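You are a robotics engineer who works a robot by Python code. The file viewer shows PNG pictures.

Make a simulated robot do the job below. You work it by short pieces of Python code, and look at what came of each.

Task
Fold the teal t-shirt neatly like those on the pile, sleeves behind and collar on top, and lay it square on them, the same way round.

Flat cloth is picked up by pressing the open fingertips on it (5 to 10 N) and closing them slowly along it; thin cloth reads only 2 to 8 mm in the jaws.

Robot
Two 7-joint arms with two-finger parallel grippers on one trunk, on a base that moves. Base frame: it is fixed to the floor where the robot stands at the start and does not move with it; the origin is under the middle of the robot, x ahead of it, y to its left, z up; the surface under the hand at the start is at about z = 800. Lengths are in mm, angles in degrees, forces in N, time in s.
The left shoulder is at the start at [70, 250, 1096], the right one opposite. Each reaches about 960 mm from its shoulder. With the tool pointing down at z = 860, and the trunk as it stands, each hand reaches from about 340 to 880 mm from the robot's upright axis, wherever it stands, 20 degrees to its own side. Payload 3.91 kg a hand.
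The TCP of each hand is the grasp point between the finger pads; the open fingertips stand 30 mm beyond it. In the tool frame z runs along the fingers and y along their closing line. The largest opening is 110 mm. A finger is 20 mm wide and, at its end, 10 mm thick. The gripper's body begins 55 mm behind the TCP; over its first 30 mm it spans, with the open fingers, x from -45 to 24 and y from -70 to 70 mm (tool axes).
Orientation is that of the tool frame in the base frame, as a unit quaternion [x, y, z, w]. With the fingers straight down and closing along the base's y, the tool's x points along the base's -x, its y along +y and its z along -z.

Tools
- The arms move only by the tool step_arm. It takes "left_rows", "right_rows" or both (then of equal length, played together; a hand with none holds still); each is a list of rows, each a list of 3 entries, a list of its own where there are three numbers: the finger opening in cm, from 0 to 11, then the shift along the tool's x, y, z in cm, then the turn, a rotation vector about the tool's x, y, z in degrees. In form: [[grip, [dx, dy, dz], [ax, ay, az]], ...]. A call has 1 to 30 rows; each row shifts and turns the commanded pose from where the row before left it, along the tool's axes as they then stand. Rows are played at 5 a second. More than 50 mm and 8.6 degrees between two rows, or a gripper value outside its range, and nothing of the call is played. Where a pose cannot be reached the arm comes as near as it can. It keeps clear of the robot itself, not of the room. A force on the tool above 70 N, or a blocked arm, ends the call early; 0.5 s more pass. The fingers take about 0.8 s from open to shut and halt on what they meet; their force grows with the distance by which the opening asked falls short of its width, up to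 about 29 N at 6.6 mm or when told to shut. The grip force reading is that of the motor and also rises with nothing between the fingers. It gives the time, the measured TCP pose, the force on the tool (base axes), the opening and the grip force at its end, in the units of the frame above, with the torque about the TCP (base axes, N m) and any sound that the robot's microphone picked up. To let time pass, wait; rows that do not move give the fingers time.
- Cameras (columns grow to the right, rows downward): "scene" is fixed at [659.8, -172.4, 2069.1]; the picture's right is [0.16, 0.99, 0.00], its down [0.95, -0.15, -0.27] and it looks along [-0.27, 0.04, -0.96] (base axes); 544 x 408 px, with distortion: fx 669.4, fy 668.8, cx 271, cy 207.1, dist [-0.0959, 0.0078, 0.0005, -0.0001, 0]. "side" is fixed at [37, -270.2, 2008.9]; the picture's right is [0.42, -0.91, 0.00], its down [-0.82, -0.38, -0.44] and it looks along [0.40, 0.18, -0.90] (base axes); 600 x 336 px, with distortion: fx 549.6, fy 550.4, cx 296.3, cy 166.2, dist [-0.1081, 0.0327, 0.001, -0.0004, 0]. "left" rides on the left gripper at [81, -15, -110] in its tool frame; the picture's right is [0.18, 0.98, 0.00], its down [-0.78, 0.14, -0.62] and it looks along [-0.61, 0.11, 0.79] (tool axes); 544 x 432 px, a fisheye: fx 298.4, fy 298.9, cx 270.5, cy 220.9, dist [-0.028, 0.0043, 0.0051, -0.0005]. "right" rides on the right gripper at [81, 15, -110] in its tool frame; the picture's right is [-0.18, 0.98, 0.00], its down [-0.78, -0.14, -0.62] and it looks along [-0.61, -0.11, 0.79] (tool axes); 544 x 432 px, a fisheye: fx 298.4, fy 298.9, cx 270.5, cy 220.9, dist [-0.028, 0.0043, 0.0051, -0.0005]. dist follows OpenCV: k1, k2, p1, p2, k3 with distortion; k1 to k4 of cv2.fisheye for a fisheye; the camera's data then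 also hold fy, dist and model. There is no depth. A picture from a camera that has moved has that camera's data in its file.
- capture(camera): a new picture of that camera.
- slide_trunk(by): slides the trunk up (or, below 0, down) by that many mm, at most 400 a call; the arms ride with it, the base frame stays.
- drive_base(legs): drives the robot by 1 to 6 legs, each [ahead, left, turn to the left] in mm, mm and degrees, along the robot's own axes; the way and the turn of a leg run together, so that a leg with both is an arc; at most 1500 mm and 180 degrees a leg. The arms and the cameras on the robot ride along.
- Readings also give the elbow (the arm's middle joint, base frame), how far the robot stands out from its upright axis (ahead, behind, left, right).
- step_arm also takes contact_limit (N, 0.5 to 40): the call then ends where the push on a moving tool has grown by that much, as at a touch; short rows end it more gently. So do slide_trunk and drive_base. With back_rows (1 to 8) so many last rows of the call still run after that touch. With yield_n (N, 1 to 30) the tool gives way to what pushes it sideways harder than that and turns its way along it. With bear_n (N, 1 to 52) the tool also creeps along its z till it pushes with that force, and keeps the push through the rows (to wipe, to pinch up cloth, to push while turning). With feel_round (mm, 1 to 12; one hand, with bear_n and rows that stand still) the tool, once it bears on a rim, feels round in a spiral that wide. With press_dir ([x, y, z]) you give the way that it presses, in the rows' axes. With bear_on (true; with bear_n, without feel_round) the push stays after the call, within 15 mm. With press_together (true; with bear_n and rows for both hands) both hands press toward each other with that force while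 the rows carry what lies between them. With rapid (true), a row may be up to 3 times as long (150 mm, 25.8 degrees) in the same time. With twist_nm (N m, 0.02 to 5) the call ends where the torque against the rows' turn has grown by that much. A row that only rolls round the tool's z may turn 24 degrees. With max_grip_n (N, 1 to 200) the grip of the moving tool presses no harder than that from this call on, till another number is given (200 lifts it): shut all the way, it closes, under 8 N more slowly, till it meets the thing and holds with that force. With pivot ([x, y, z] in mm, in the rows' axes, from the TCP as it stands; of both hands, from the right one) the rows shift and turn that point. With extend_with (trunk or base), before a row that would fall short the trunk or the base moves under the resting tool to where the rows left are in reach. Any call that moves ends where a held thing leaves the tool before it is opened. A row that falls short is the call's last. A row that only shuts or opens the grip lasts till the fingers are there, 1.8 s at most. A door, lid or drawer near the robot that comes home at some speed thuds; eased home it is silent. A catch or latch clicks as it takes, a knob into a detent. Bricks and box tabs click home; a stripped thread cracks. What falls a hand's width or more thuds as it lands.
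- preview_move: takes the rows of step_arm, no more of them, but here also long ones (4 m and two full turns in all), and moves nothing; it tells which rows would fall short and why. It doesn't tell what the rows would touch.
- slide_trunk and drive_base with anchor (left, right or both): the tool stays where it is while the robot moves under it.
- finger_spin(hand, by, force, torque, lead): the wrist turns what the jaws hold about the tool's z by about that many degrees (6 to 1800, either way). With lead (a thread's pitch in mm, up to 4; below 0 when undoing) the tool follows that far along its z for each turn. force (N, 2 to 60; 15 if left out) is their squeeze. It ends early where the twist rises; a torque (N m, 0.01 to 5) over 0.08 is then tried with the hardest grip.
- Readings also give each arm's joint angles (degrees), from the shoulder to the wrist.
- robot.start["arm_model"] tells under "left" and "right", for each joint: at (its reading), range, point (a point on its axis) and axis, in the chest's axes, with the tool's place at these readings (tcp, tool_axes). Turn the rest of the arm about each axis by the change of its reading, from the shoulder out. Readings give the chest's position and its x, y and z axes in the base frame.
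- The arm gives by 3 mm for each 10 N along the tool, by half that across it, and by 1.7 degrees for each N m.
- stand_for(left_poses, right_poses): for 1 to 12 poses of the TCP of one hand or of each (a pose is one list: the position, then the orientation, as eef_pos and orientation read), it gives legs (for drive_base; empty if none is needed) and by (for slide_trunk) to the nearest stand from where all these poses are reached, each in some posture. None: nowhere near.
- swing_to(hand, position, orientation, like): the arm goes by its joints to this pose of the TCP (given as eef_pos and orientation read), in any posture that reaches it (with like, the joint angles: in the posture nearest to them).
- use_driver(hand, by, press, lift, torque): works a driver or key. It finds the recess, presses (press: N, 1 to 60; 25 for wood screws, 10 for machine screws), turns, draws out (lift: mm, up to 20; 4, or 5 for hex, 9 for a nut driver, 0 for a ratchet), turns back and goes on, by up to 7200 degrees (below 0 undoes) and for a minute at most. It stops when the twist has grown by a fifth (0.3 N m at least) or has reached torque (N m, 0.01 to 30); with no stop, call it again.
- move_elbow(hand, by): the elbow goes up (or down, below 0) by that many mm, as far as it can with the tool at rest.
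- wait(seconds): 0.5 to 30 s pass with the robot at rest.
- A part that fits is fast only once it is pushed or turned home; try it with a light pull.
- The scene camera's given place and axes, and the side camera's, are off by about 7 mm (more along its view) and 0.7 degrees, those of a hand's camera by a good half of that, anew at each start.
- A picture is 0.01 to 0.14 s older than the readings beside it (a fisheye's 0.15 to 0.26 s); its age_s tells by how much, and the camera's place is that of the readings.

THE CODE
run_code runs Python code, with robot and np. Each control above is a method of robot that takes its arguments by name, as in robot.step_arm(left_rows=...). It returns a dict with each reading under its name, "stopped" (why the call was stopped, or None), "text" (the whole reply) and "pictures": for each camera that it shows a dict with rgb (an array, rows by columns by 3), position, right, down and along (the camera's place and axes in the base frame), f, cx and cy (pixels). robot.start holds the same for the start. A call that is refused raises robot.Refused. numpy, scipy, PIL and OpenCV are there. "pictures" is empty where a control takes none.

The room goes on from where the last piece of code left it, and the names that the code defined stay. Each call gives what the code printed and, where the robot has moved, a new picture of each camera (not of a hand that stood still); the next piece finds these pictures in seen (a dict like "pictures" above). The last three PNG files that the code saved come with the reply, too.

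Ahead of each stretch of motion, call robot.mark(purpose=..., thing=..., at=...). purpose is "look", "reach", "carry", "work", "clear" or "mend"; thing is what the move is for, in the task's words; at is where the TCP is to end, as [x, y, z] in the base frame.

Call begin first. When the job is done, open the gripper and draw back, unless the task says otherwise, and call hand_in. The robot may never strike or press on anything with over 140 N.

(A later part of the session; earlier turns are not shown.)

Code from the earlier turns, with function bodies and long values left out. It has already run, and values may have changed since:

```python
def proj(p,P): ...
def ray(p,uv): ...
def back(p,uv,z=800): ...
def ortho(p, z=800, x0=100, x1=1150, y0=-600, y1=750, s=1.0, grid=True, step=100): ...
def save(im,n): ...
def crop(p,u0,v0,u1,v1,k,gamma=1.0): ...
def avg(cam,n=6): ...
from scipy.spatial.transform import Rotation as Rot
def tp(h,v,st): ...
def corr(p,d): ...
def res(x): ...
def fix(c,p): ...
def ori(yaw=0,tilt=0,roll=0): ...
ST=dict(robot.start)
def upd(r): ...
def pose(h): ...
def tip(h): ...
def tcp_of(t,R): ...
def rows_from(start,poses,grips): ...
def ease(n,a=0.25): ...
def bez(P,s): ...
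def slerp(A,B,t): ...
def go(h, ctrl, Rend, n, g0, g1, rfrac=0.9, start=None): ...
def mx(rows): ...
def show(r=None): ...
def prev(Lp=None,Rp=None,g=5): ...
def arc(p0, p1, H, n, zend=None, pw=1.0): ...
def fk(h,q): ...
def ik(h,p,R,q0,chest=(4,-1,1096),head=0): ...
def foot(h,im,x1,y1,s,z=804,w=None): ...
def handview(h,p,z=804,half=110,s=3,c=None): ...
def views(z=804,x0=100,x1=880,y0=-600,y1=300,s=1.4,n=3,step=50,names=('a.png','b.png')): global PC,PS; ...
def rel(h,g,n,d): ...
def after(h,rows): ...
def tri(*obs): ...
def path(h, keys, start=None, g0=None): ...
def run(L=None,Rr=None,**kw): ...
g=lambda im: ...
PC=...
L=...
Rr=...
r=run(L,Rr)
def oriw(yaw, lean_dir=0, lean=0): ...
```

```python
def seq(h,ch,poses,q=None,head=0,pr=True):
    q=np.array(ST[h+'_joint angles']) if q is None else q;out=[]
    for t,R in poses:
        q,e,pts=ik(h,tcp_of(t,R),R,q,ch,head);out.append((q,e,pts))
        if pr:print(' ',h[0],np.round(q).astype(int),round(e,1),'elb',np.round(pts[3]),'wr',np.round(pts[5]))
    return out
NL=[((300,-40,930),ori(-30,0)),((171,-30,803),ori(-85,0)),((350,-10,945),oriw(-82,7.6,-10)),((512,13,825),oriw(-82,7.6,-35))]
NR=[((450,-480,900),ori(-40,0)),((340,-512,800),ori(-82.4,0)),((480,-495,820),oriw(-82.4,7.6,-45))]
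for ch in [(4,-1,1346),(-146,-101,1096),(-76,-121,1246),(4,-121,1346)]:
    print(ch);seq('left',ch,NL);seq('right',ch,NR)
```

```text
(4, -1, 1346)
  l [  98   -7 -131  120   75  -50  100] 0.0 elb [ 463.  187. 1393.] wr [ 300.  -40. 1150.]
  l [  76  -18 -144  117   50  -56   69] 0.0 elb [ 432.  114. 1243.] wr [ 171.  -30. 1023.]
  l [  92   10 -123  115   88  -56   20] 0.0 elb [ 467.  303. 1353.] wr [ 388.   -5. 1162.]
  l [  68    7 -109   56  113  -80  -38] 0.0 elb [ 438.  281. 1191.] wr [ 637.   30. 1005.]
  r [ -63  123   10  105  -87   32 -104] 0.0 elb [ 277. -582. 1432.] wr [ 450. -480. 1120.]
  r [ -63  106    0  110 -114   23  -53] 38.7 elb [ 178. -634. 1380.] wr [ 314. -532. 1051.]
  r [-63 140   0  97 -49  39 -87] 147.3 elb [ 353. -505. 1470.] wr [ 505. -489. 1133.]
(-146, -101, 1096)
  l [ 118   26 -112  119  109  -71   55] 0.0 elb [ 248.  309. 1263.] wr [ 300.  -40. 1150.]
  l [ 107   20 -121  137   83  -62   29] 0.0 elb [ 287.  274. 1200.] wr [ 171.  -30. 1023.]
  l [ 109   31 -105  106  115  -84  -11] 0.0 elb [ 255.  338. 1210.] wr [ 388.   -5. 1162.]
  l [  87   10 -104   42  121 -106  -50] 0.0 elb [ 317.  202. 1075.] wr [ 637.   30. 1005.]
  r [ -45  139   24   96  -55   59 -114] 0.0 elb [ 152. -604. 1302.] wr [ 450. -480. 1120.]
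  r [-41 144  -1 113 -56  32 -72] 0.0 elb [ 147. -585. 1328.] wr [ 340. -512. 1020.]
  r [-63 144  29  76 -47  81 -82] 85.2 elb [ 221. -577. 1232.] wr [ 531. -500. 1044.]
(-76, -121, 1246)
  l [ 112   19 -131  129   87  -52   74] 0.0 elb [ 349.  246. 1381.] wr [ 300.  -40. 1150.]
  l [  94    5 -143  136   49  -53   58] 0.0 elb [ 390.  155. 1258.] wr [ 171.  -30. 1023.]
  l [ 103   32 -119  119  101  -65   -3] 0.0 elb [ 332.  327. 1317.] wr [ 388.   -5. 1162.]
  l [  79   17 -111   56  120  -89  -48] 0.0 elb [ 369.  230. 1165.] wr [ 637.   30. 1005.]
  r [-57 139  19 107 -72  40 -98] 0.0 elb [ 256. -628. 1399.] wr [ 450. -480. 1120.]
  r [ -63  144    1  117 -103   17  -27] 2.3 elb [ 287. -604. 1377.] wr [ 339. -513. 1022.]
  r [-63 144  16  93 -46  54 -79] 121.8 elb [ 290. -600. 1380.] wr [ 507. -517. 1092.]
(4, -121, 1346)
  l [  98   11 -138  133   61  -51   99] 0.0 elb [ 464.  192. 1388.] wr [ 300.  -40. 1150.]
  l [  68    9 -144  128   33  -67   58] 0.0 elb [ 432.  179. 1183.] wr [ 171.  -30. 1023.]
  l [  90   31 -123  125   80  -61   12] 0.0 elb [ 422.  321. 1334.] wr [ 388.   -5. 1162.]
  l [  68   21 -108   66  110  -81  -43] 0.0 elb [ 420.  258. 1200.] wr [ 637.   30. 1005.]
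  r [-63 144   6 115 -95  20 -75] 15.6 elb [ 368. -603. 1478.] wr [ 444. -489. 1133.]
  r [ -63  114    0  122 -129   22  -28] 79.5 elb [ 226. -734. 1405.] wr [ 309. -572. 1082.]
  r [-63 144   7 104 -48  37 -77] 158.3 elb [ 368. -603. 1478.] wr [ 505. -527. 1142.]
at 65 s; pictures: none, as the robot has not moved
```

```python
QR0=np.array([115,60,-115,100,-80,70,-110.]);QL0=np.array([110,15,-110,100,100,-70,70.])
for ch in [(4,-1,1346),(-146,-101,1096),(-106,-111,1196)]:
    print(ch);seq('right',ch,NR,QR0)
def HF(near,yaw=7.6,tl=0):
    a,b=((456,-505),(372,125)) if near else ((650,-480),(566,150))
    m=(np.array(a)+b)/2
    return [((*a,803),ori(yaw,tl)),((*m,1080),oriw(yaw,97.6,-15)),((*b,830),oriw(yaw,97.6,-35))]
for ch in [(4,-151,1096),(34,-151,1096),(4,-101,1196)]:
    print('right far',ch);seq('right',ch,HF(False),QR0);seq('left',ch,HF(True),QL0)
for ch in [(24,-201,1096),(24,-1,1096)]:
    print('left far',ch);seq('left',ch,HF(False,tl=20),QL0);seq('right',ch,HF(True),QR0)
```

```text
(4, -1, 1346)
  r [  94   74 -132  105 -100   53 -106] 0.0 elb [ 195. -630. 1344.] wr [ 450. -480. 1120.]
  r [  79   79 -135  105 -114   38  -58] 0.0 elb [ 157. -639. 1316.] wr [ 340. -512. 1020.]
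  r [  69   41 -119   51  -74   92  -89] 0.0 elb [ 360. -497. 1224.] wr [ 634. -474.  976.]
(-146, -101, 1096)
  r [ 113   56 -119   96  -78   80 -105] 0.0 elb [ 140. -673. 1183.] wr [ 450. -480. 1120.]
  r [ 109   72 -125  113  -91   72  -57] 0.0 elb [  58. -724. 1134.] wr [ 340. -512. 1020.]
  r [  94   25 -133   41  -54  112  -90] 0.1 elb [ 290. -503. 1109.] wr [ 634. -474.  976.]
(-106, -111, 1196)
  r [ 106   59 -123  103  -86   69  -99] 0.0 elb [ 176. -693. 1249.] wr [ 450. -480. 1120.]
  r [  97   71 -128  115 -102   61  -51] 0.0 elb [ 106. -733. 1204.] wr [ 340. -512. 1020.]
  r [  81   31 -115   48  -69  108  -82] 0.0 elb [ 309. -547. 1137.] wr [ 634. -474.  976.]
right far (4, -151, 1096)
  r [ 101   46 -118   86  -81   71 -151] 0.0 elb [ 358. -674. 1142.] wr [ 650. -480. 1023.]
  r [ 122    7 -108   75  -64   99 -126] 0.0 elb [ 412. -427. 1304.] wr [ 600. -109. 1293.]
  r [  83  -20  -90   61 -110   95 -110] 111.8 elb [ 436. -244. 1051.] wr [ 511.  119. 1041.]
  l [ 78 -20 -90  70  78 -77  98] 53.9 elb [ 432.  -55. 1022.] wr [ 452. -425. 1018.]
  l [ 97  18 -65 114 103 -97 107] 0.0 elb [ 452.  206. 1152.] wr [ 406. -134. 1292.]
  l [ 72  89 -89 135 103 -52  43] 0.0 elb [  94.  500. 1089.] wr [ 355.  250. 1010.]
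right far (34, -151, 1096)
  r [ 102   49 -119   93  -82   70 -147] 0.0 elb [ 371. -690. 1147.] wr [ 650. -480. 1023.]
  r [ 124    8 -108   81  -63   98 -122] 0.0 elb [ 434. -439. 1314.] wr [ 600. -109. 1293.]
  r [  82  -20  -90   64 -108   97 -106] 108.3 elb [ 466. -244. 1049.] wr [ 521.  122. 1041.]
  l [ 77 -20 -90  74  77 -78 101] 53.4 elb [ 460.  -55. 1017.] wr [ 457. -426. 1018.]
  l [ 97  17 -64 118 104 -98 112] 0.0 elb [ 484.  200. 1151.] wr [ 406. -134. 1292.]
  l [ 73  93 -92 139 102 -50  43] 0.0 elb [  97.  501. 1096.] wr [ 355.  250. 1010.]
right far (4, -101, 1196)
  r [  91   47 -120   79  -83   62 -157] 0.0 elb [ 357. -629. 1195.] wr [ 650. -480. 1023.]
  r [ 116   14 -113   86  -71   90 -123] 0.0 elb [ 425. -426. 1366.] wr [ 600. -109. 1293.]
  r [  70  -20  -90   57 -123   98 -113] 82.9 elb [ 418. -194. 1074.] wr [ 514.  162. 1040.]
  l [ 64 -20 -90  66  63 -67  94] 90.3 elb [ 401.   -5. 1033.] wr [ 441. -373. 1013.]
  l [ 85  12 -70 115  89 -95 109] 0.0 elb [ 465.  212. 1172.] wr [ 406. -134. 1292.]
  l [ 55  78 -89 131  83 -41  54] 0.0 elb [ 157.  537. 1137.] wr [ 355.  250. 1010.]
left far (24, -201, 1096)
  l [ 79 -20 -90  55  60 -79  84] 22.8 elb [ 453. -105. 1029.] wr [ 566. -458. 1009.]
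  l [  91   23  -62   91   95 -104   78] 0.0 elb [ 466.  187. 1115.] wr [ 601. -109. 1292.]
  l [ 58  72 -64 102 110 -69  28] 0.0 elb [ 212.  426. 1031.] wr [ 549.  275. 1010.]
  r [ 108   64 -125  127  -95   71 -126] 0.0 elb [ 273. -802. 1147.] wr [ 456. -505. 1023.]
  r [ 132   10 -100  108  -52   92  -98] 0.0 elb [ 388. -497. 1360.] wr [ 406. -134. 1293.]
  r [ 79 -20 -90  83 -98  96 -84] 127.2 elb [ 453. -294. 1030.] wr [ 388.   71. 1041.]
left far (24, -1, 1096)
  l [ 75 -20 -90  59  54 -52  89] 160.3 elb [ 448.   95. 1005.] wr [ 535. -265.  983.]
  l [ 97  -3 -68  70  92 -98  82] 0.0 elb [ 485.  214. 1152.] wr [ 600. -109. 1292.]
  l [ 61  53 -67 111  92 -65  58] 0.0 elb [315. 561. 981.] wr [ 549.  275. 1010.]
  r [ 109   88 -122  114  -94   79 -161] 0.0 elb [ 123. -649. 1098.] wr [ 456. -505. 1023.]
  r [ 138   40 -108  125  -57   96 -110] 0.0 elb [ 310. -489. 1331.] wr [ 406. -134. 1293.]
  r [  91  -20 -103   90  -82  110  -77] 0.0 elb [ 459.  -95. 1099.] wr [ 355.  250. 1010.]
at 65 s; pictures: none, as the robot has not moved
```

```python
robot.mark(purpose='reach',thing='near sleeve and near hem corner of the teal t-shirt',at=[171,-30,835])
r=robot.drive_base(legs=[[-150,-100,0]]);show(r)
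views(x0=60,x1=800)
```

```text
stopped: None t 67.2
left tip [ 288.8 -140.4  929.6] z [ 16.9   4.7 -98.5] F [-0.2, -0.3, 0.0] w 45.1 gf 0.2 
   q [125.1, 7.0, -113.7, 115.1, 106.7, -64.7, 113.4] elb [251.0, 181.1, 1317.9]
right tip [ 409.4 -539.5  930.5] z [ 24.1   2.7 -97. ] F [0.4, -0.6, 0.2] w 43.4 gf 0.0 
   q [-29.4, 119.3, 20.2, 109.5, -75.5, 57.7, -155.6] elb [35.8, -694.9, 1262.0]
base [-148.0, -99.7, -0.0] chest [-147.5, -102.3, 1094.9]
at 67 s; pictures: scene, right, left, side, a.png, b.png
```

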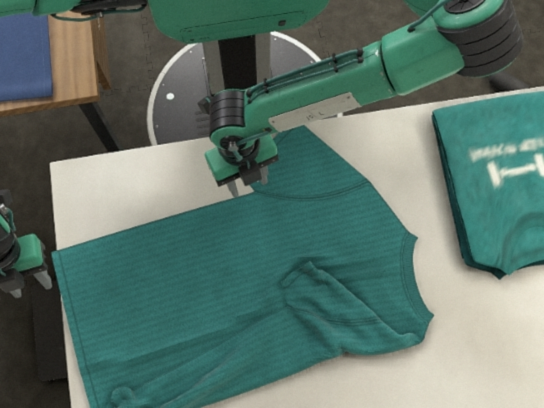

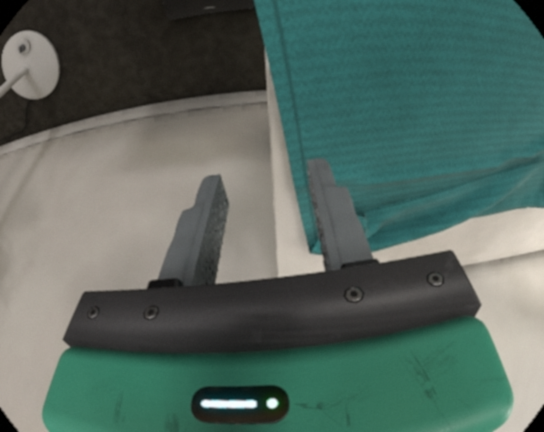

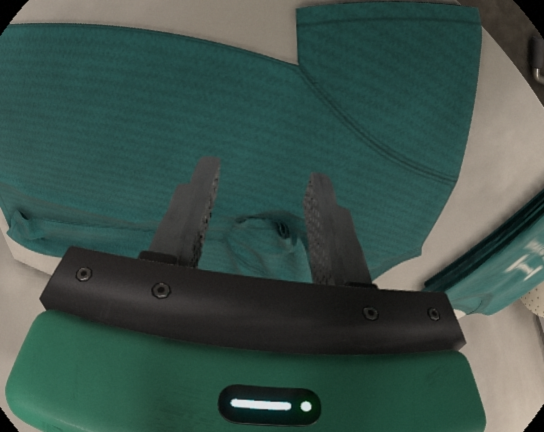

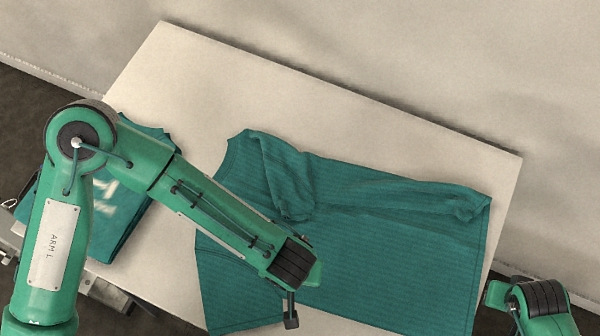

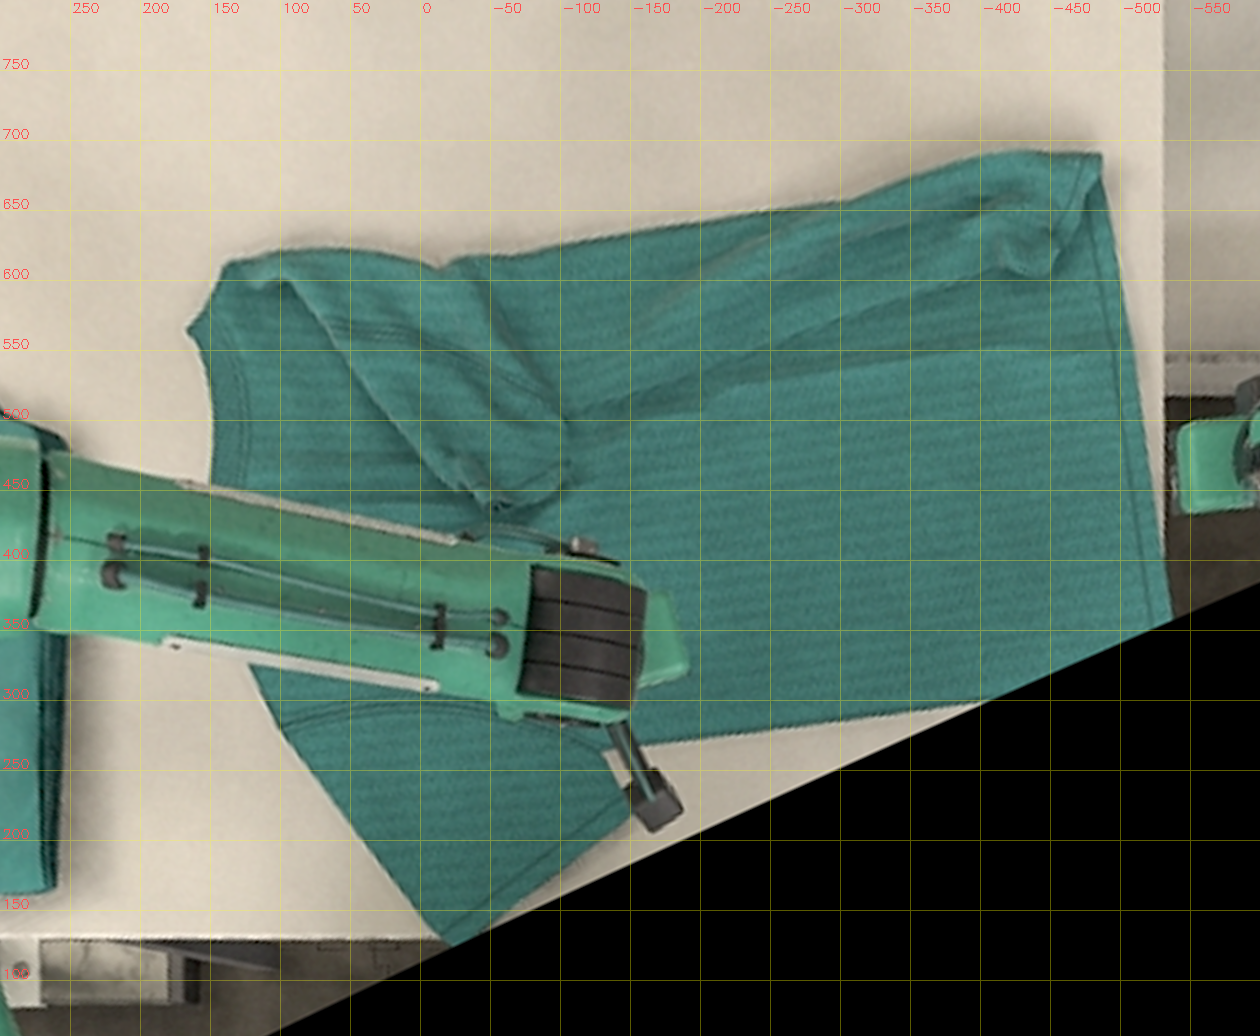

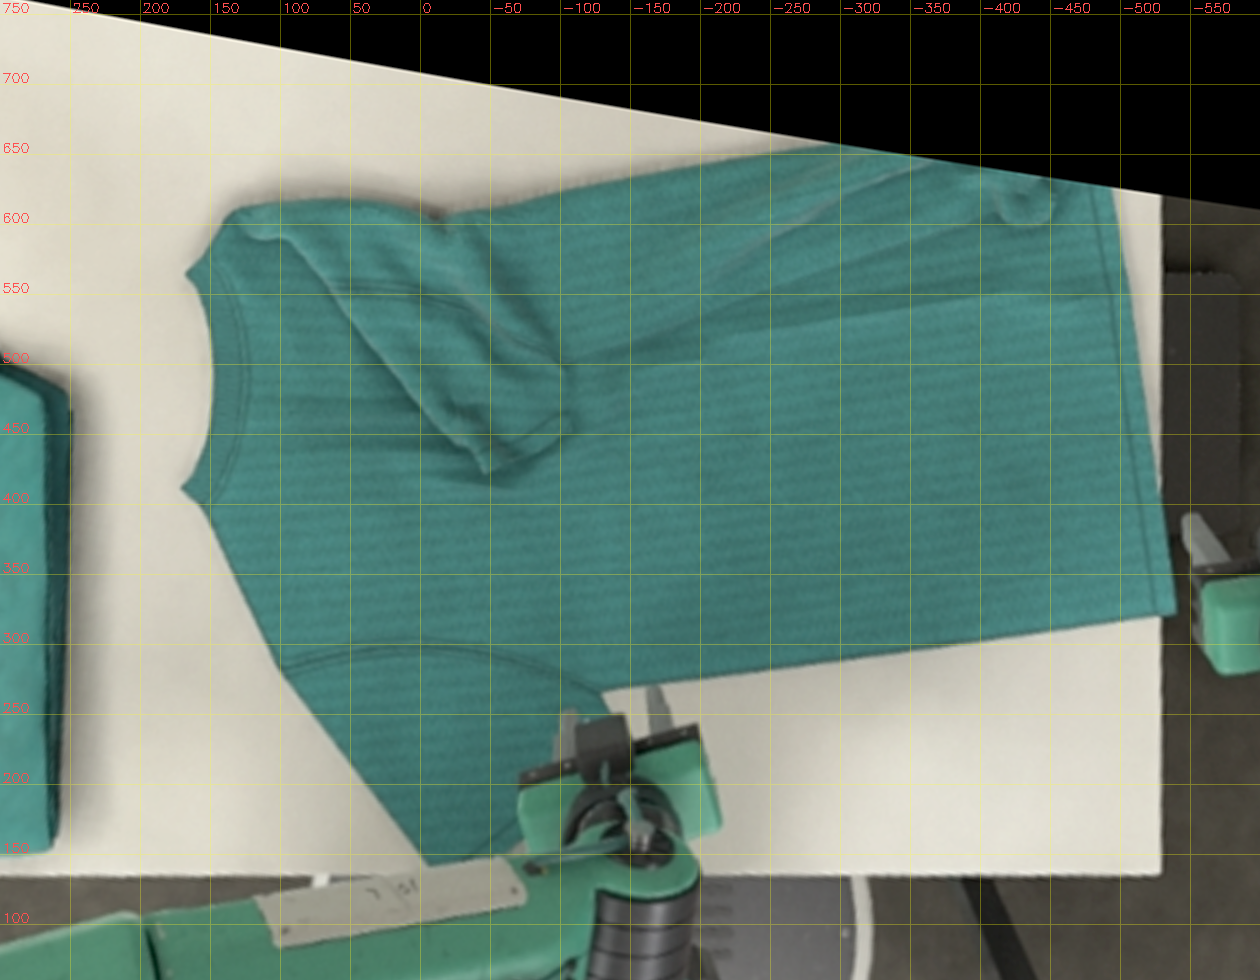

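```python
R=ori(-82.4,0);t=(339,-513,862)
q,e,pts=ik('right',tcp_of(t,R),R,np.array([109,72,-125,113,-91,72,-57.]),ST['chest position']);print(q,e,pts[3])
robot.mark(purpose='reach',thing='near hem corner of the teal t-shirt',at=[339,-513,850])
r=robot.swing_to(hand='right',position=list(map(float,tcp_of(t,R))),orientation=list(map(float,R.as_quat())),like=list(map(float,q)));show(r)
robot.mark(purpose='reach',thing='near sleeve and near hem corner of the teal t-shirt',at=[171,-30,850])
L=path('left',[(8,(225,-75,895),ori(-38,4),4.2),(17,(171,-30,821),ori(-86,0),4)])
Rr=path('right',[(17,(340,-513,818),ori(-82.4,0),3.2)])
r=run(L,Rr)
if r:
    PL=avg('left',4);PR=avg('right',4)
    save(g(np.hstack([handview('left',PL,803,80,4),handview('right',PR,801,80,4)])),'a.png')
```

```text
[ 115.1   72.9 -121.8  114.5  -86.4   80.2  -58.4] 0.001339561884441719 [  43.8 -728.3 1143.8]
stopped: None t 73.3
left tip [ 289.7 -139.6  929.5] z [ 16.7   4.4 -98.5] F [-0.1, -0.3, 0.1] w 45.1 gf 0.1 
   q [125.2, 7.1, -113.5, 115.1, 106.9, -64.9, 113.3] elb [250.0, 182.0, 1316.9]
right tip [ 339.3 -512.8  861.5] z [  -0.3    0.3 -100. ] F [0.0, 0.1, -0.1] w 43.4 gf 0.1 
   q [112.3, 74.2, -117.4, 115.3, -87.1, 82.2, -58.2] elb [41.0, -729.0, 1133.1]
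base [-148.0, -99.6, -0.0] chest [-146.5, -101.2, 1093.2]
L [16.  9.]
R [3.8 0. ]
Traceback (most recent call last):
  File "code39", line 9, in <module>
    r=run(L,Rr)
  File "code23", line 21, in run
    r=robot.step_arm(**a,**kw);show(r);return r
Refused: row 5 steps farther than a row can; nothing moved
at 73 s; pictures: scene, right, side
```

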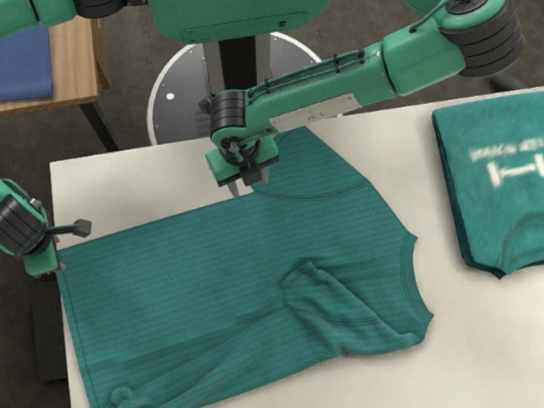

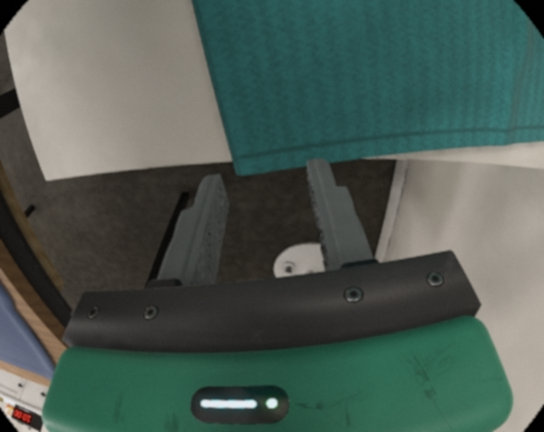

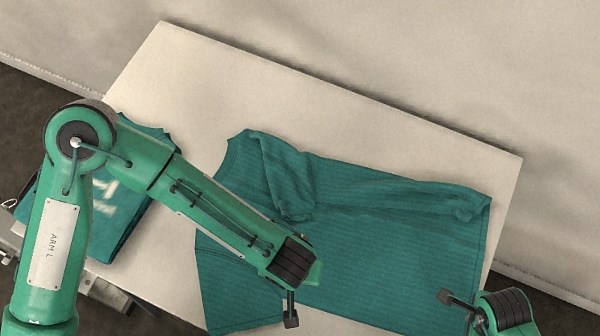

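```python
PR=avg('right',4);save(g(handview('right',PR,801,80,4)),'b.png')
L=path('left',[(10,(225,-75,895),ori(-36,4),4.2),(20,(171,-30,821),ori(-86,0),4)])
Rr=path('right',[(20,(340,-513,818),ori(-82.4,0),3.2)])
r=run(L,Rr)
if r:
    PL=avg('left',4);PR=avg('right',4)
    save(g(np.hstack([handview('left',PL,803,80,4),handview('right',PR,801,80,4)])),'a.png')
```

```text
L [13.4  6.9]
R [3.3 0. ]
stopped: None t 77.7
left tip [170.8 -30.  820.4] z [   0.1   -0.1 -100. ] F [0.2, -0.2, 0.1] w 39.2 gf 0.0 
   q [111.1, 20.7, -119.7, 138.7, 87.0, -60.8, 27.8] elb [277.8, 276.0, 1222.0]
right tip [ 339.1 -512.8  818.1] z [  -0.1   -0.2 -100. ] F [0.1, -0.1, 0.1] w 31.4 gf 0.0 
   q [107.5, 73.6, -119.0, 114.8, -90.9, 77.0, -57.1] elb [48.0, -727.8, 1123.8]
base [-148.0, -99.6, -0.0] chest [-146.8, -101.0, 1094.1]
at 78 s; pictures: scene, right, left, side, b.png, a.png
```

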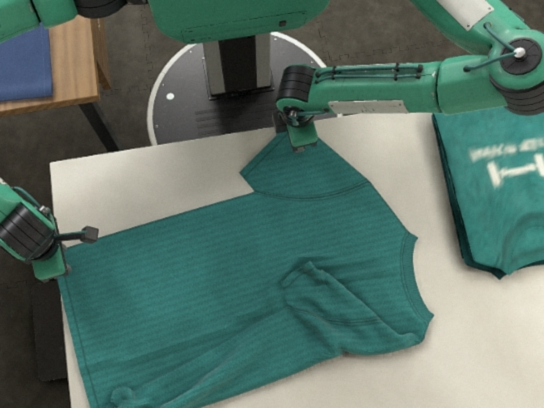

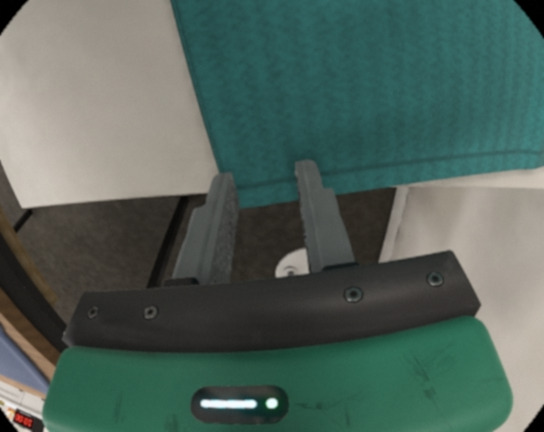

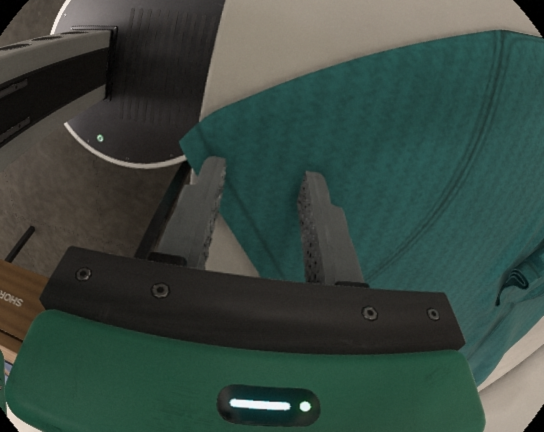

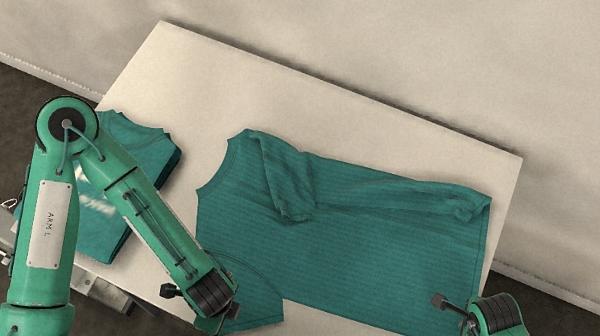

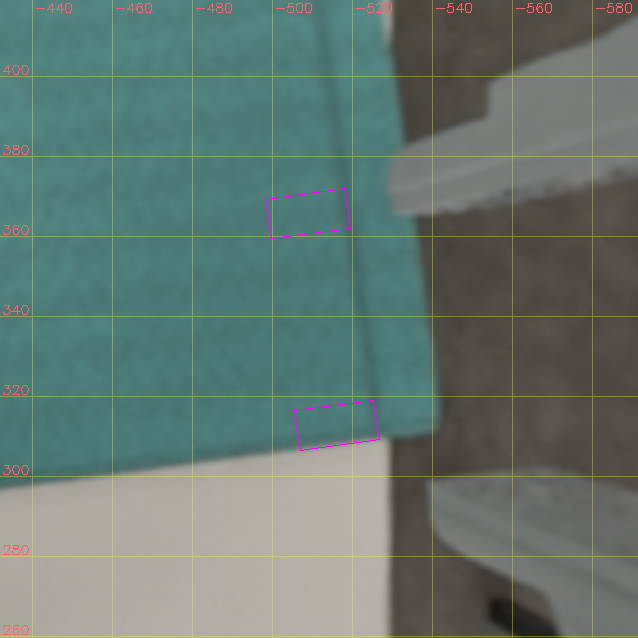

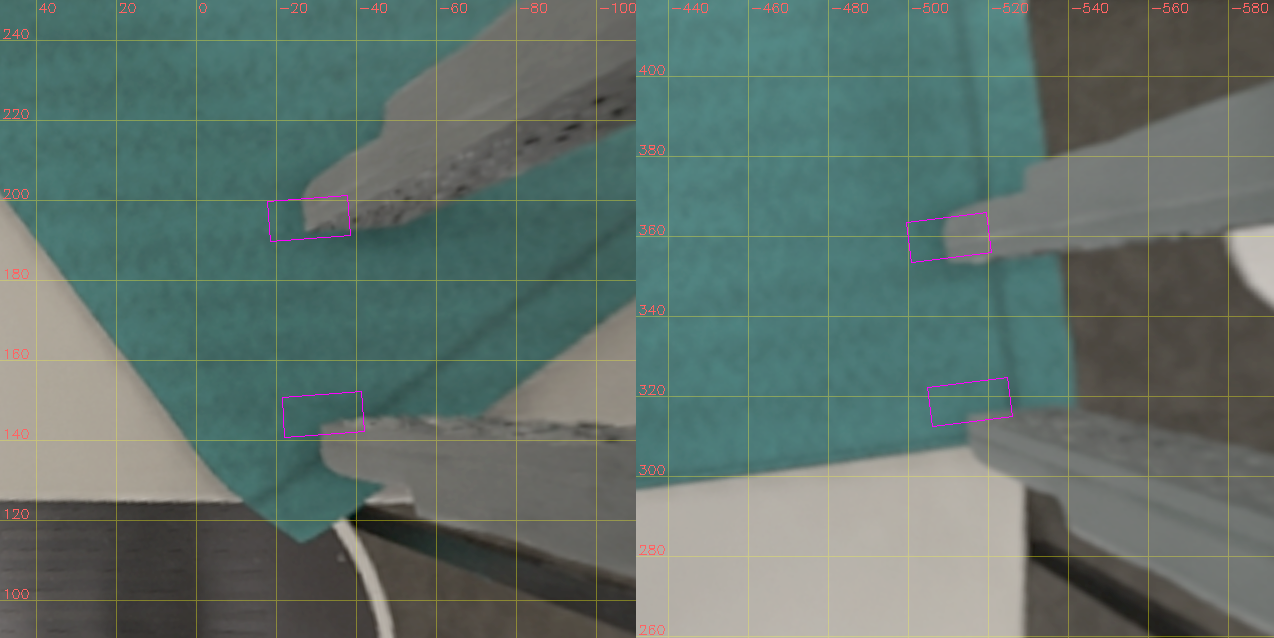

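```python
L=[[4,[0.1,-0.4,0.6],[0,0,0]]]*2+[[4,[0,0,0],[0,0,0]]]*5
Rr=[[3.2,[0,-0.35,0.65],[0,0,0]]]*2+[[3.2,[0,0,0],[0,0,0]]]*5
r=robot.step_arm(left_rows=L,right_rows=Rr,bear_n=6);show(r);print(r['left_ft_torque'],r['right_ft_torque'])
```

```text
stopped: None t 79.2
left tip [162.7 -29.1 805. ] z [   0.    -0.6 -100. ] F [0.6, -0.9, 5.8] w 39.2 gf 0.0 
   q [109.1, 19.7, -121.2, 139.3, 83.1, -60.4, 30.7] elb [283.9, 270.0, 1209.9]
right tip [ 332.5 -513.6  799. ] z [   0.2   -0.1 -100. ] F [-0.2, 0.2, 5.5] w 31.4 gf 0.2 
   q [105.3, 74.1, -119.6, 115.3, -92.9, 74.8, -56.6] elb [45.1, -729.1, 1118.0]
base [-148.0, -99.6, -0.0] chest [-147.4, -100.6, 1094.1]
[-0.08, -0.04, 0.0] [0.03, -0.05, 0.01]
at 79 s; pictures: scene, right, left, side
```

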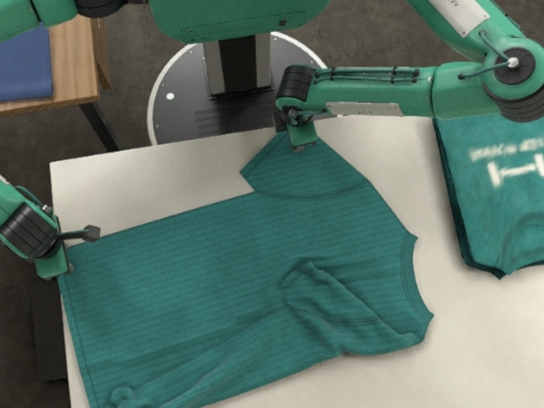

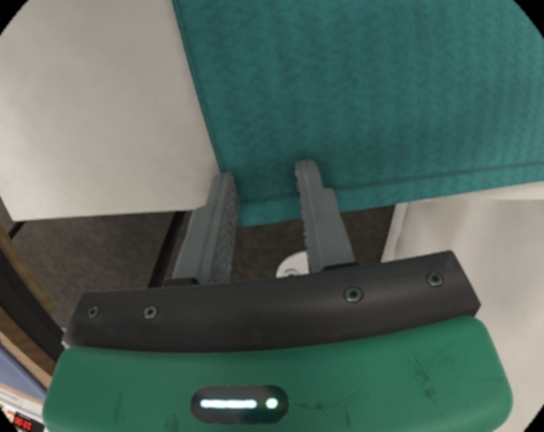

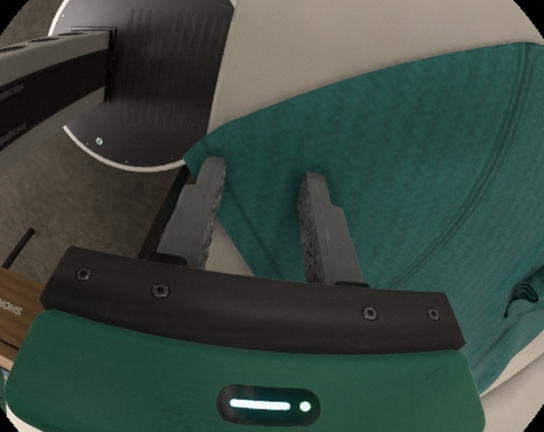

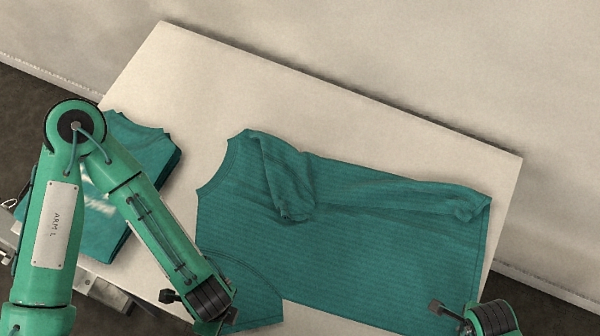

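```python
def close_rows(g0,n,side):
    # side: +1 keeps the +y finger still, -1 the -y finger, 0 both move
    gs=list(np.linspace(g0,0.6,n+1)[1:]);rows=[[g0,[0,0,0],[0,0,0]]];pg=g0
    for a in gs: rows.append([round(float(a),2),[0,side*(pg-a)/2,0],[0,0,0]]);pg=a
    rows[-1][0]=0
    return rows+[[0,[0,0,0],[0,0,0]]]*2
r=robot.step_arm(left_rows=close_rows(4,7,1),right_rows=close_rows(3.2,7,1),bear_n=6.5);show(r)
views(x0=60,x1=800)
```

```text
stopped: None t 82.0
left tip [178.7 -27.3 805. ] z [   0.1    0.1 -100. ] F [-1.1, -0.5, 5.6] w 3.6 gf 28.8 
   q [109.3, 20.7, -121.5, 137.2, 84.6, -60.6, 26.6] elb [281.1, 277.1, 1209.9]
right tip [ 345.3 -512.1  799.2] z [   0.2   -0.4 -100. ] F [-1.9, -0.2, 8.4] w 0.0 gf 4.0 
   q [104.7, 72.3, -119.0, 113.2, -92.1, 74.5, -57.2] elb [57.0, -724.8, 1120.1]
base [-148.0, -99.6, -0.0] chest [-147.8, -100.5, 1094.1]
at 84 s; pictures: scene, right, left, side, a.png, b.png
```

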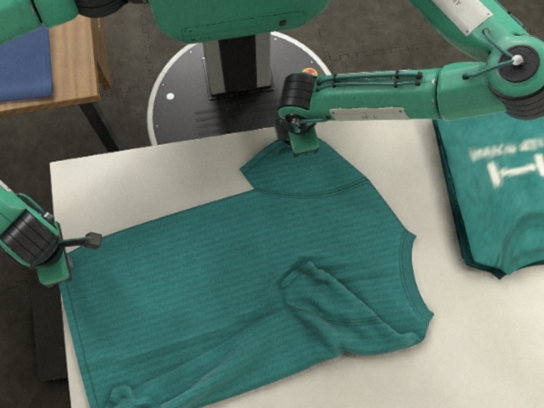

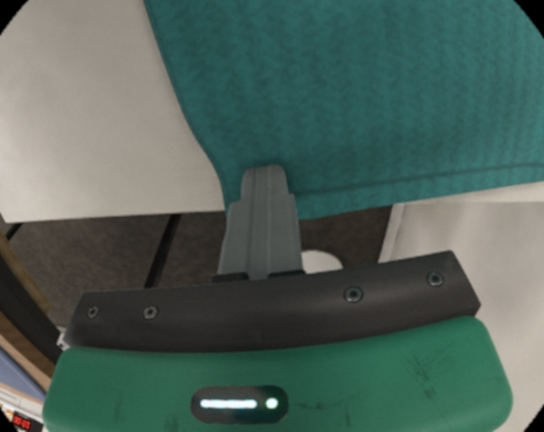

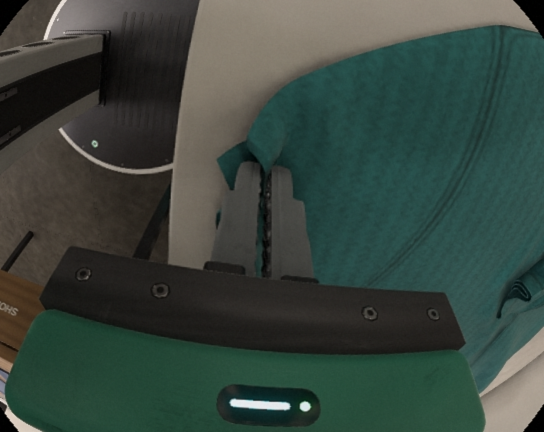

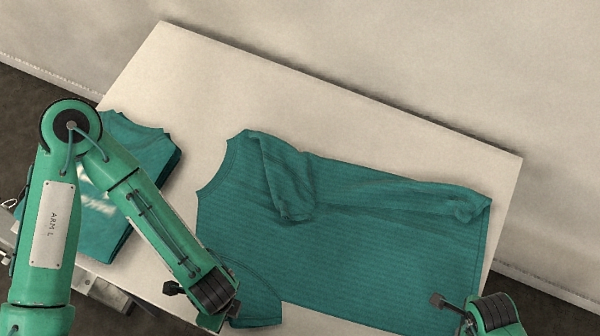

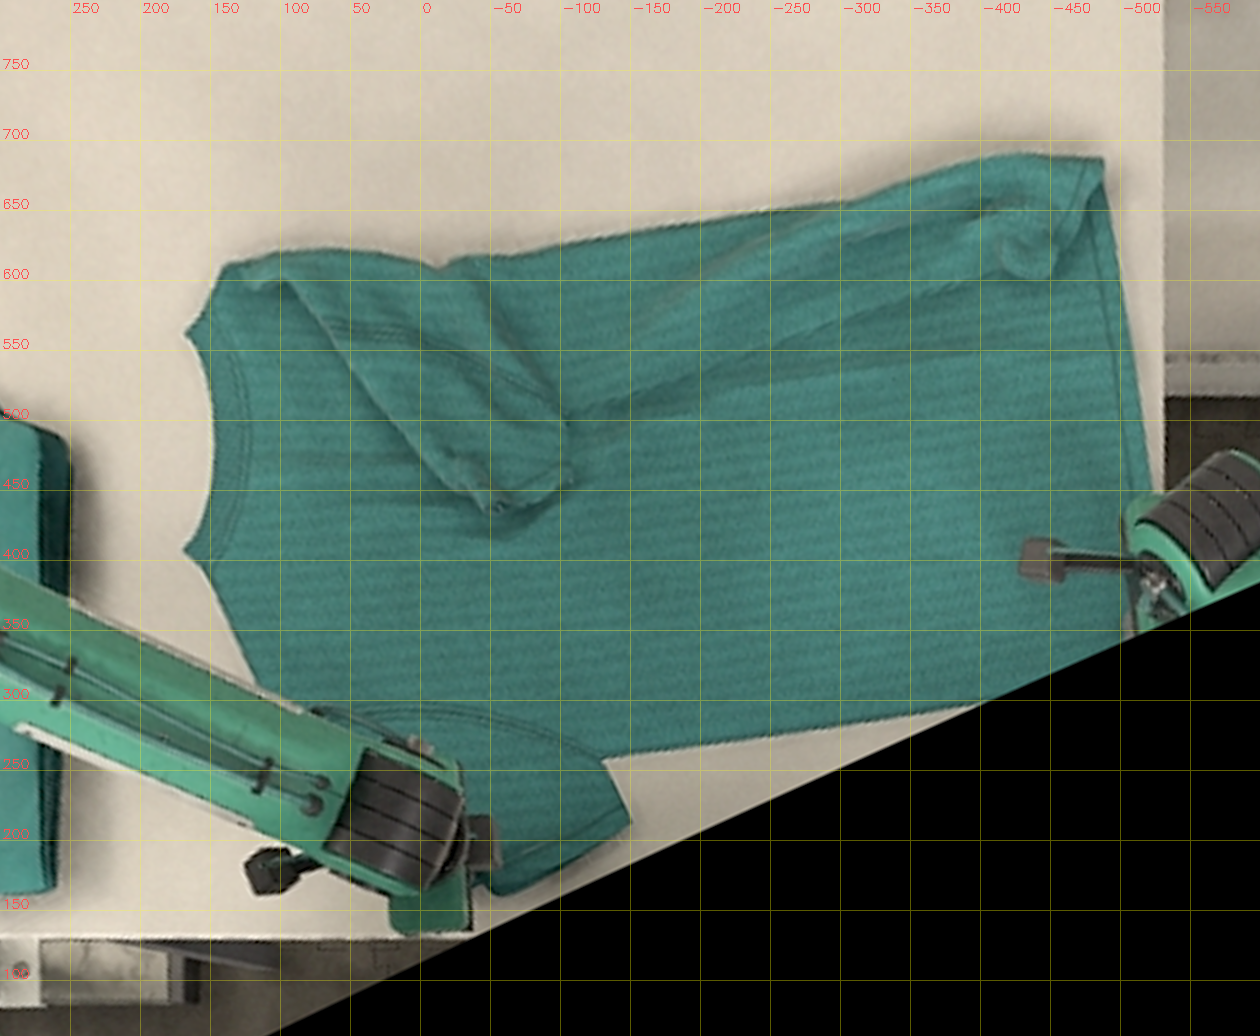

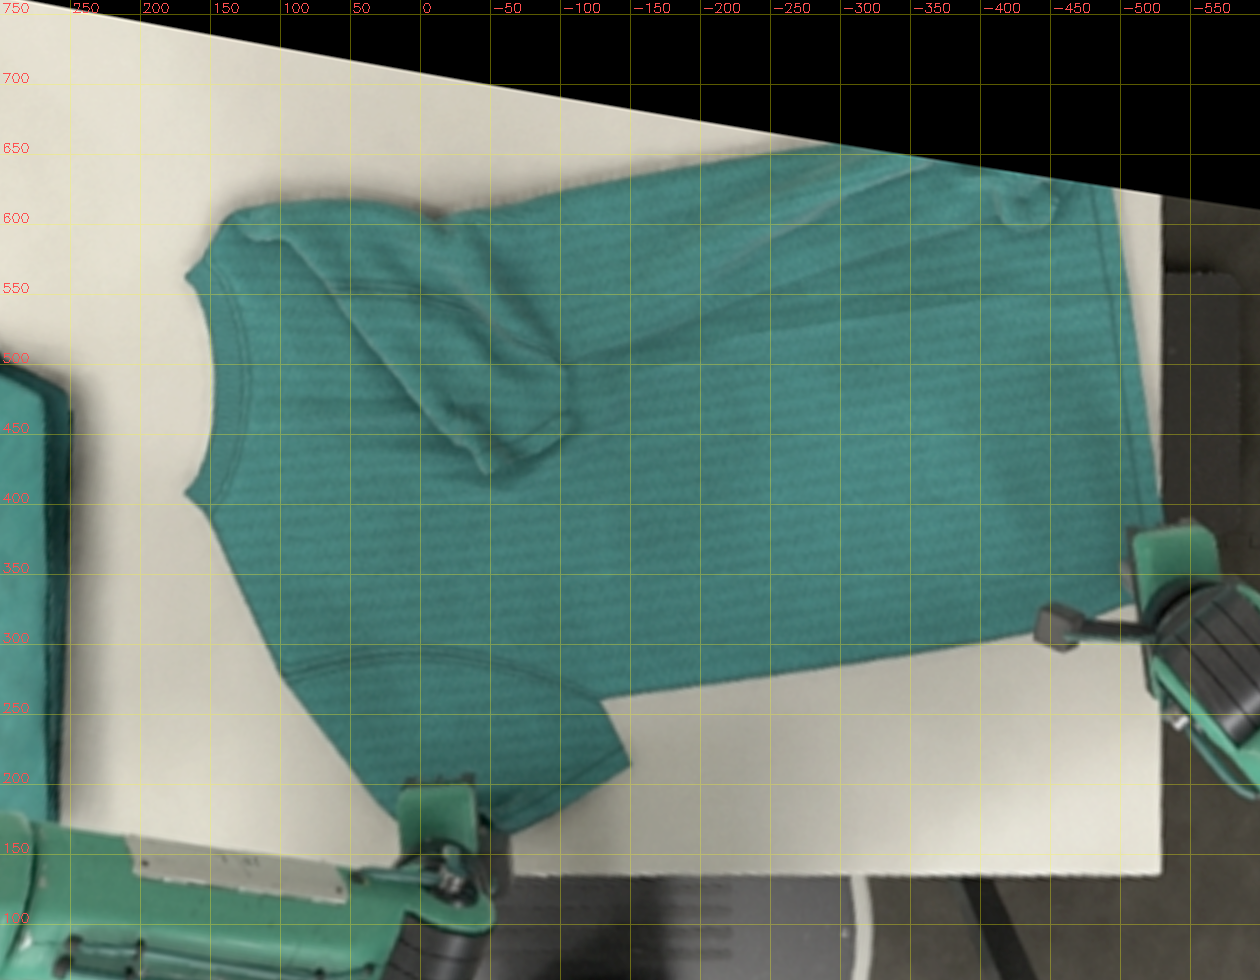

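```python
robot.mark(purpose='mend',thing='near hem corner of the teal t-shirt, gripped anew',at=[347,-511,829])
Rr=path('right',[(2,(345.5,-512,809),ori(-82.4,0),0.6),(5,(346,-511,812),ori(-82.4,0),5)],g0=0)
r=run(None,Rr)
PR=avg('right',4);save(g(handview('right',PR,801,80,4)),'b.png')
```

```text
R [5.3 0.2]
stopped: None t 84.7
left tip [179.  -27.2 805. ] z [   0.1    0.4 -100. ] F [-1.0, -0.5, 5.1] w 3.6 gf 29.0 
   q [109.3, 20.8, -121.5, 137.3, 84.6, -60.6, 26.6] elb [281.1, 277.1, 1209.9]
right tip [ 346.1 -511.2  809.4] z [  -0.3   -0.  -100. ] F [0.1, 0.1, 0.1] w 49.8 gf 0.0 
   q [105.5, 72.5, -118.2, 113.4, -91.1, 75.9, -57.8] elb [55.9, -725.0, 1122.1]
base [-148.0, -99.6, -0.0] chest [-146.9, -100.9, 1094.1]
at 85 s; pictures: scene, right, side, b.png
```

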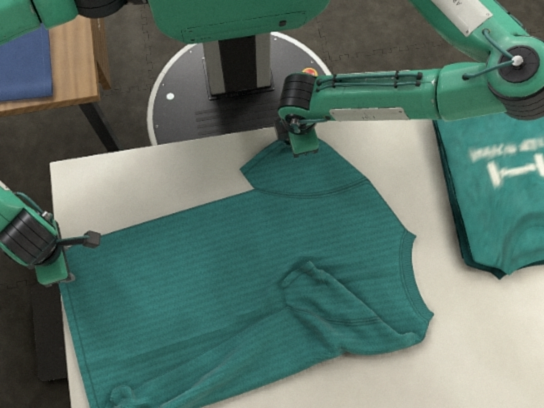

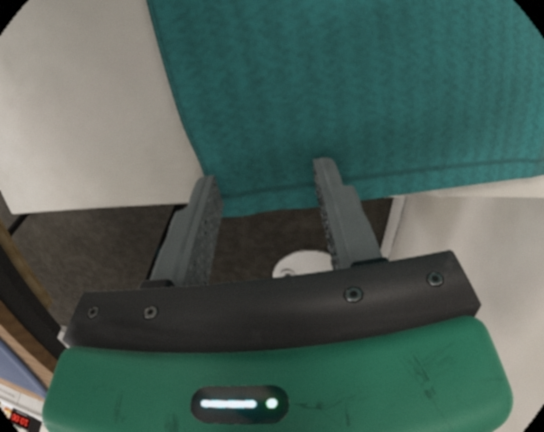

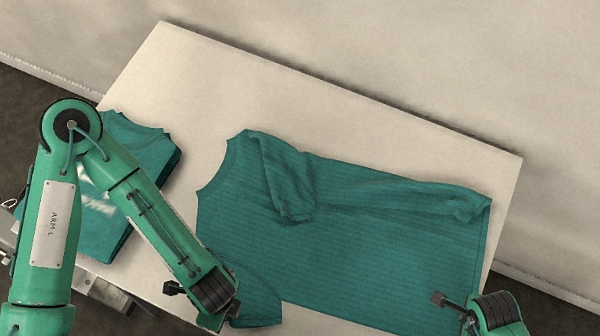

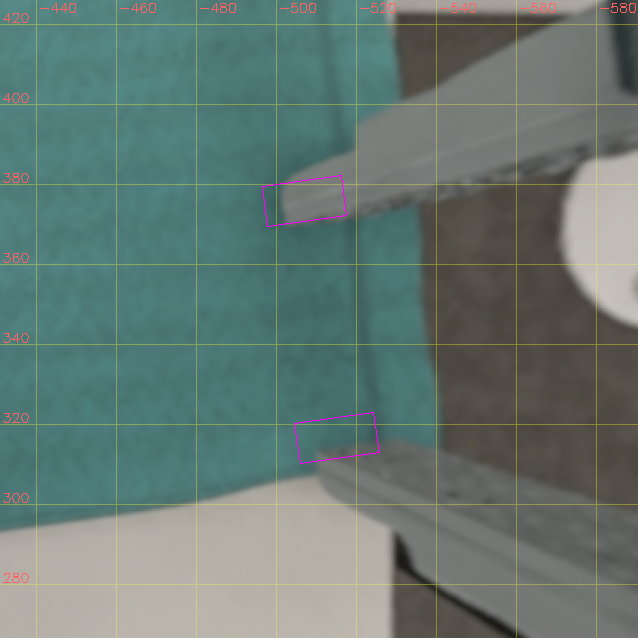

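```python
Rr=[[5,[0,0,0.35],[0,0,0]]]*2+[[5,[0,0,0],[0,0,0]]]*4+close_rows(5,9,1)
r=robot.step_arm(right_rows=Rr,bear_n=7);show(r)
```

```text
stopped: None t 88.9
left tip [179.  -27.2 804.9] z [   0.3    0.3 -100. ] F [-0.8, -0.6, 6.0] w 3.6 gf 28.6 
   q [109.3, 20.7, -121.5, 137.2, 84.6, -60.6, 26.6] elb [281.1, 277.1, 1209.9]
right tip [ 367.6 -508.1  799.1] z [   0.5    0.6 -100. ] F [-1.1, 0.3, 4.7] w 4.2 gf 7.2 
   q [103.2, 69.5, -117.4, 109.6, -90.7, 73.9, -58.7] elb [75.0, -718.0, 1121.0]
base [-148.0, -99.6, -0.0] chest [-147.5, -100.5, 1094.1]
at 89 s; pictures: scene, right, side
```

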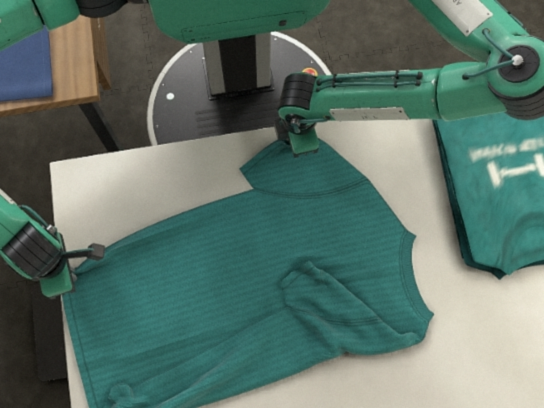

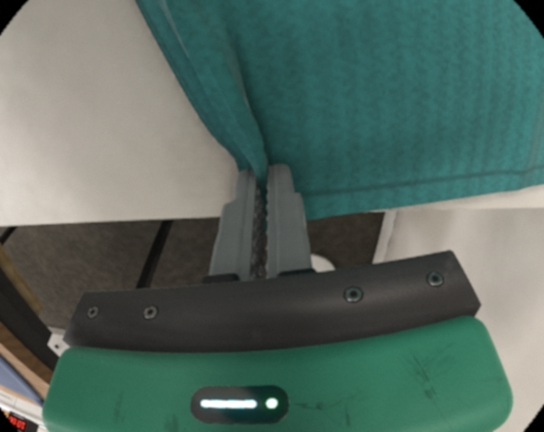

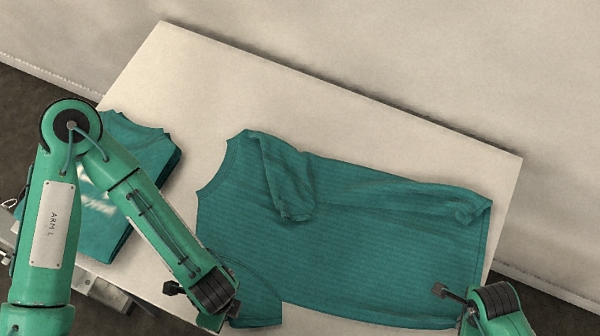

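```python
robot.mark(purpose='work',thing='fold the near side and sleeve of the teal t-shirt over its back',at=[530,15,850])
L=path('left',[(4,(192,-26,855),oriw(-85,7,0),0),(8,(250,-19,918),oriw(-84,7,-6),0),(13,(350,-7,945),oriw(-83,7,-20),0),(18,(440,4,915),oriw(-83,7,-31),0),(23,(492,10,850),oriw(-83,7,-35),0)],g0=0)
Rr=path('right',[(4,(369,-508,814),oriw(-82.4,7,-4),0),(8,(380,-507,830),oriw(-82.4,7,-15),0),(13,(404,-504,838),oriw(-82.4,7,-29),0),(18,(425,-501,832),oriw(-82.4,7,-39),0),(23,(438,-500,821),oriw(-82.4,7,-42),0)],g0=0)
r=run(L,Rr)
if r: views(x0=200,x1=760)
```

```text
L [24.8  3.1]
R [6.8 3.1]
stopped: None t 94.0
left tip [492.9  11.6 847.4] z [-56.6  -7.1 -82.1] F [0.2, 0.0, -0.1] w 3.6 gf 28.9 
   q [94.4, 13.7, -111.9, 53.3, 129.9, -101.3, -46.7] elb [312.1, 228.1, 1116.2]
right tip [ 438.1 -500.8  817.6] z [-66.5  -8.6 -74.2] F [-0.6, 1.1, -1.1] w 4.2 gf 7.0 
   q [94.3, 38.2, -118.0, 61.9, -65.4, 110.6, -77.2] elb [246.1, -581.9, 1109.0]
base [-148.0, -99.6, -0.0] chest [-144.8, -100.5, 1093.3]
at 96 s; pictures: scene, right, left, side, a.png, b.png
```

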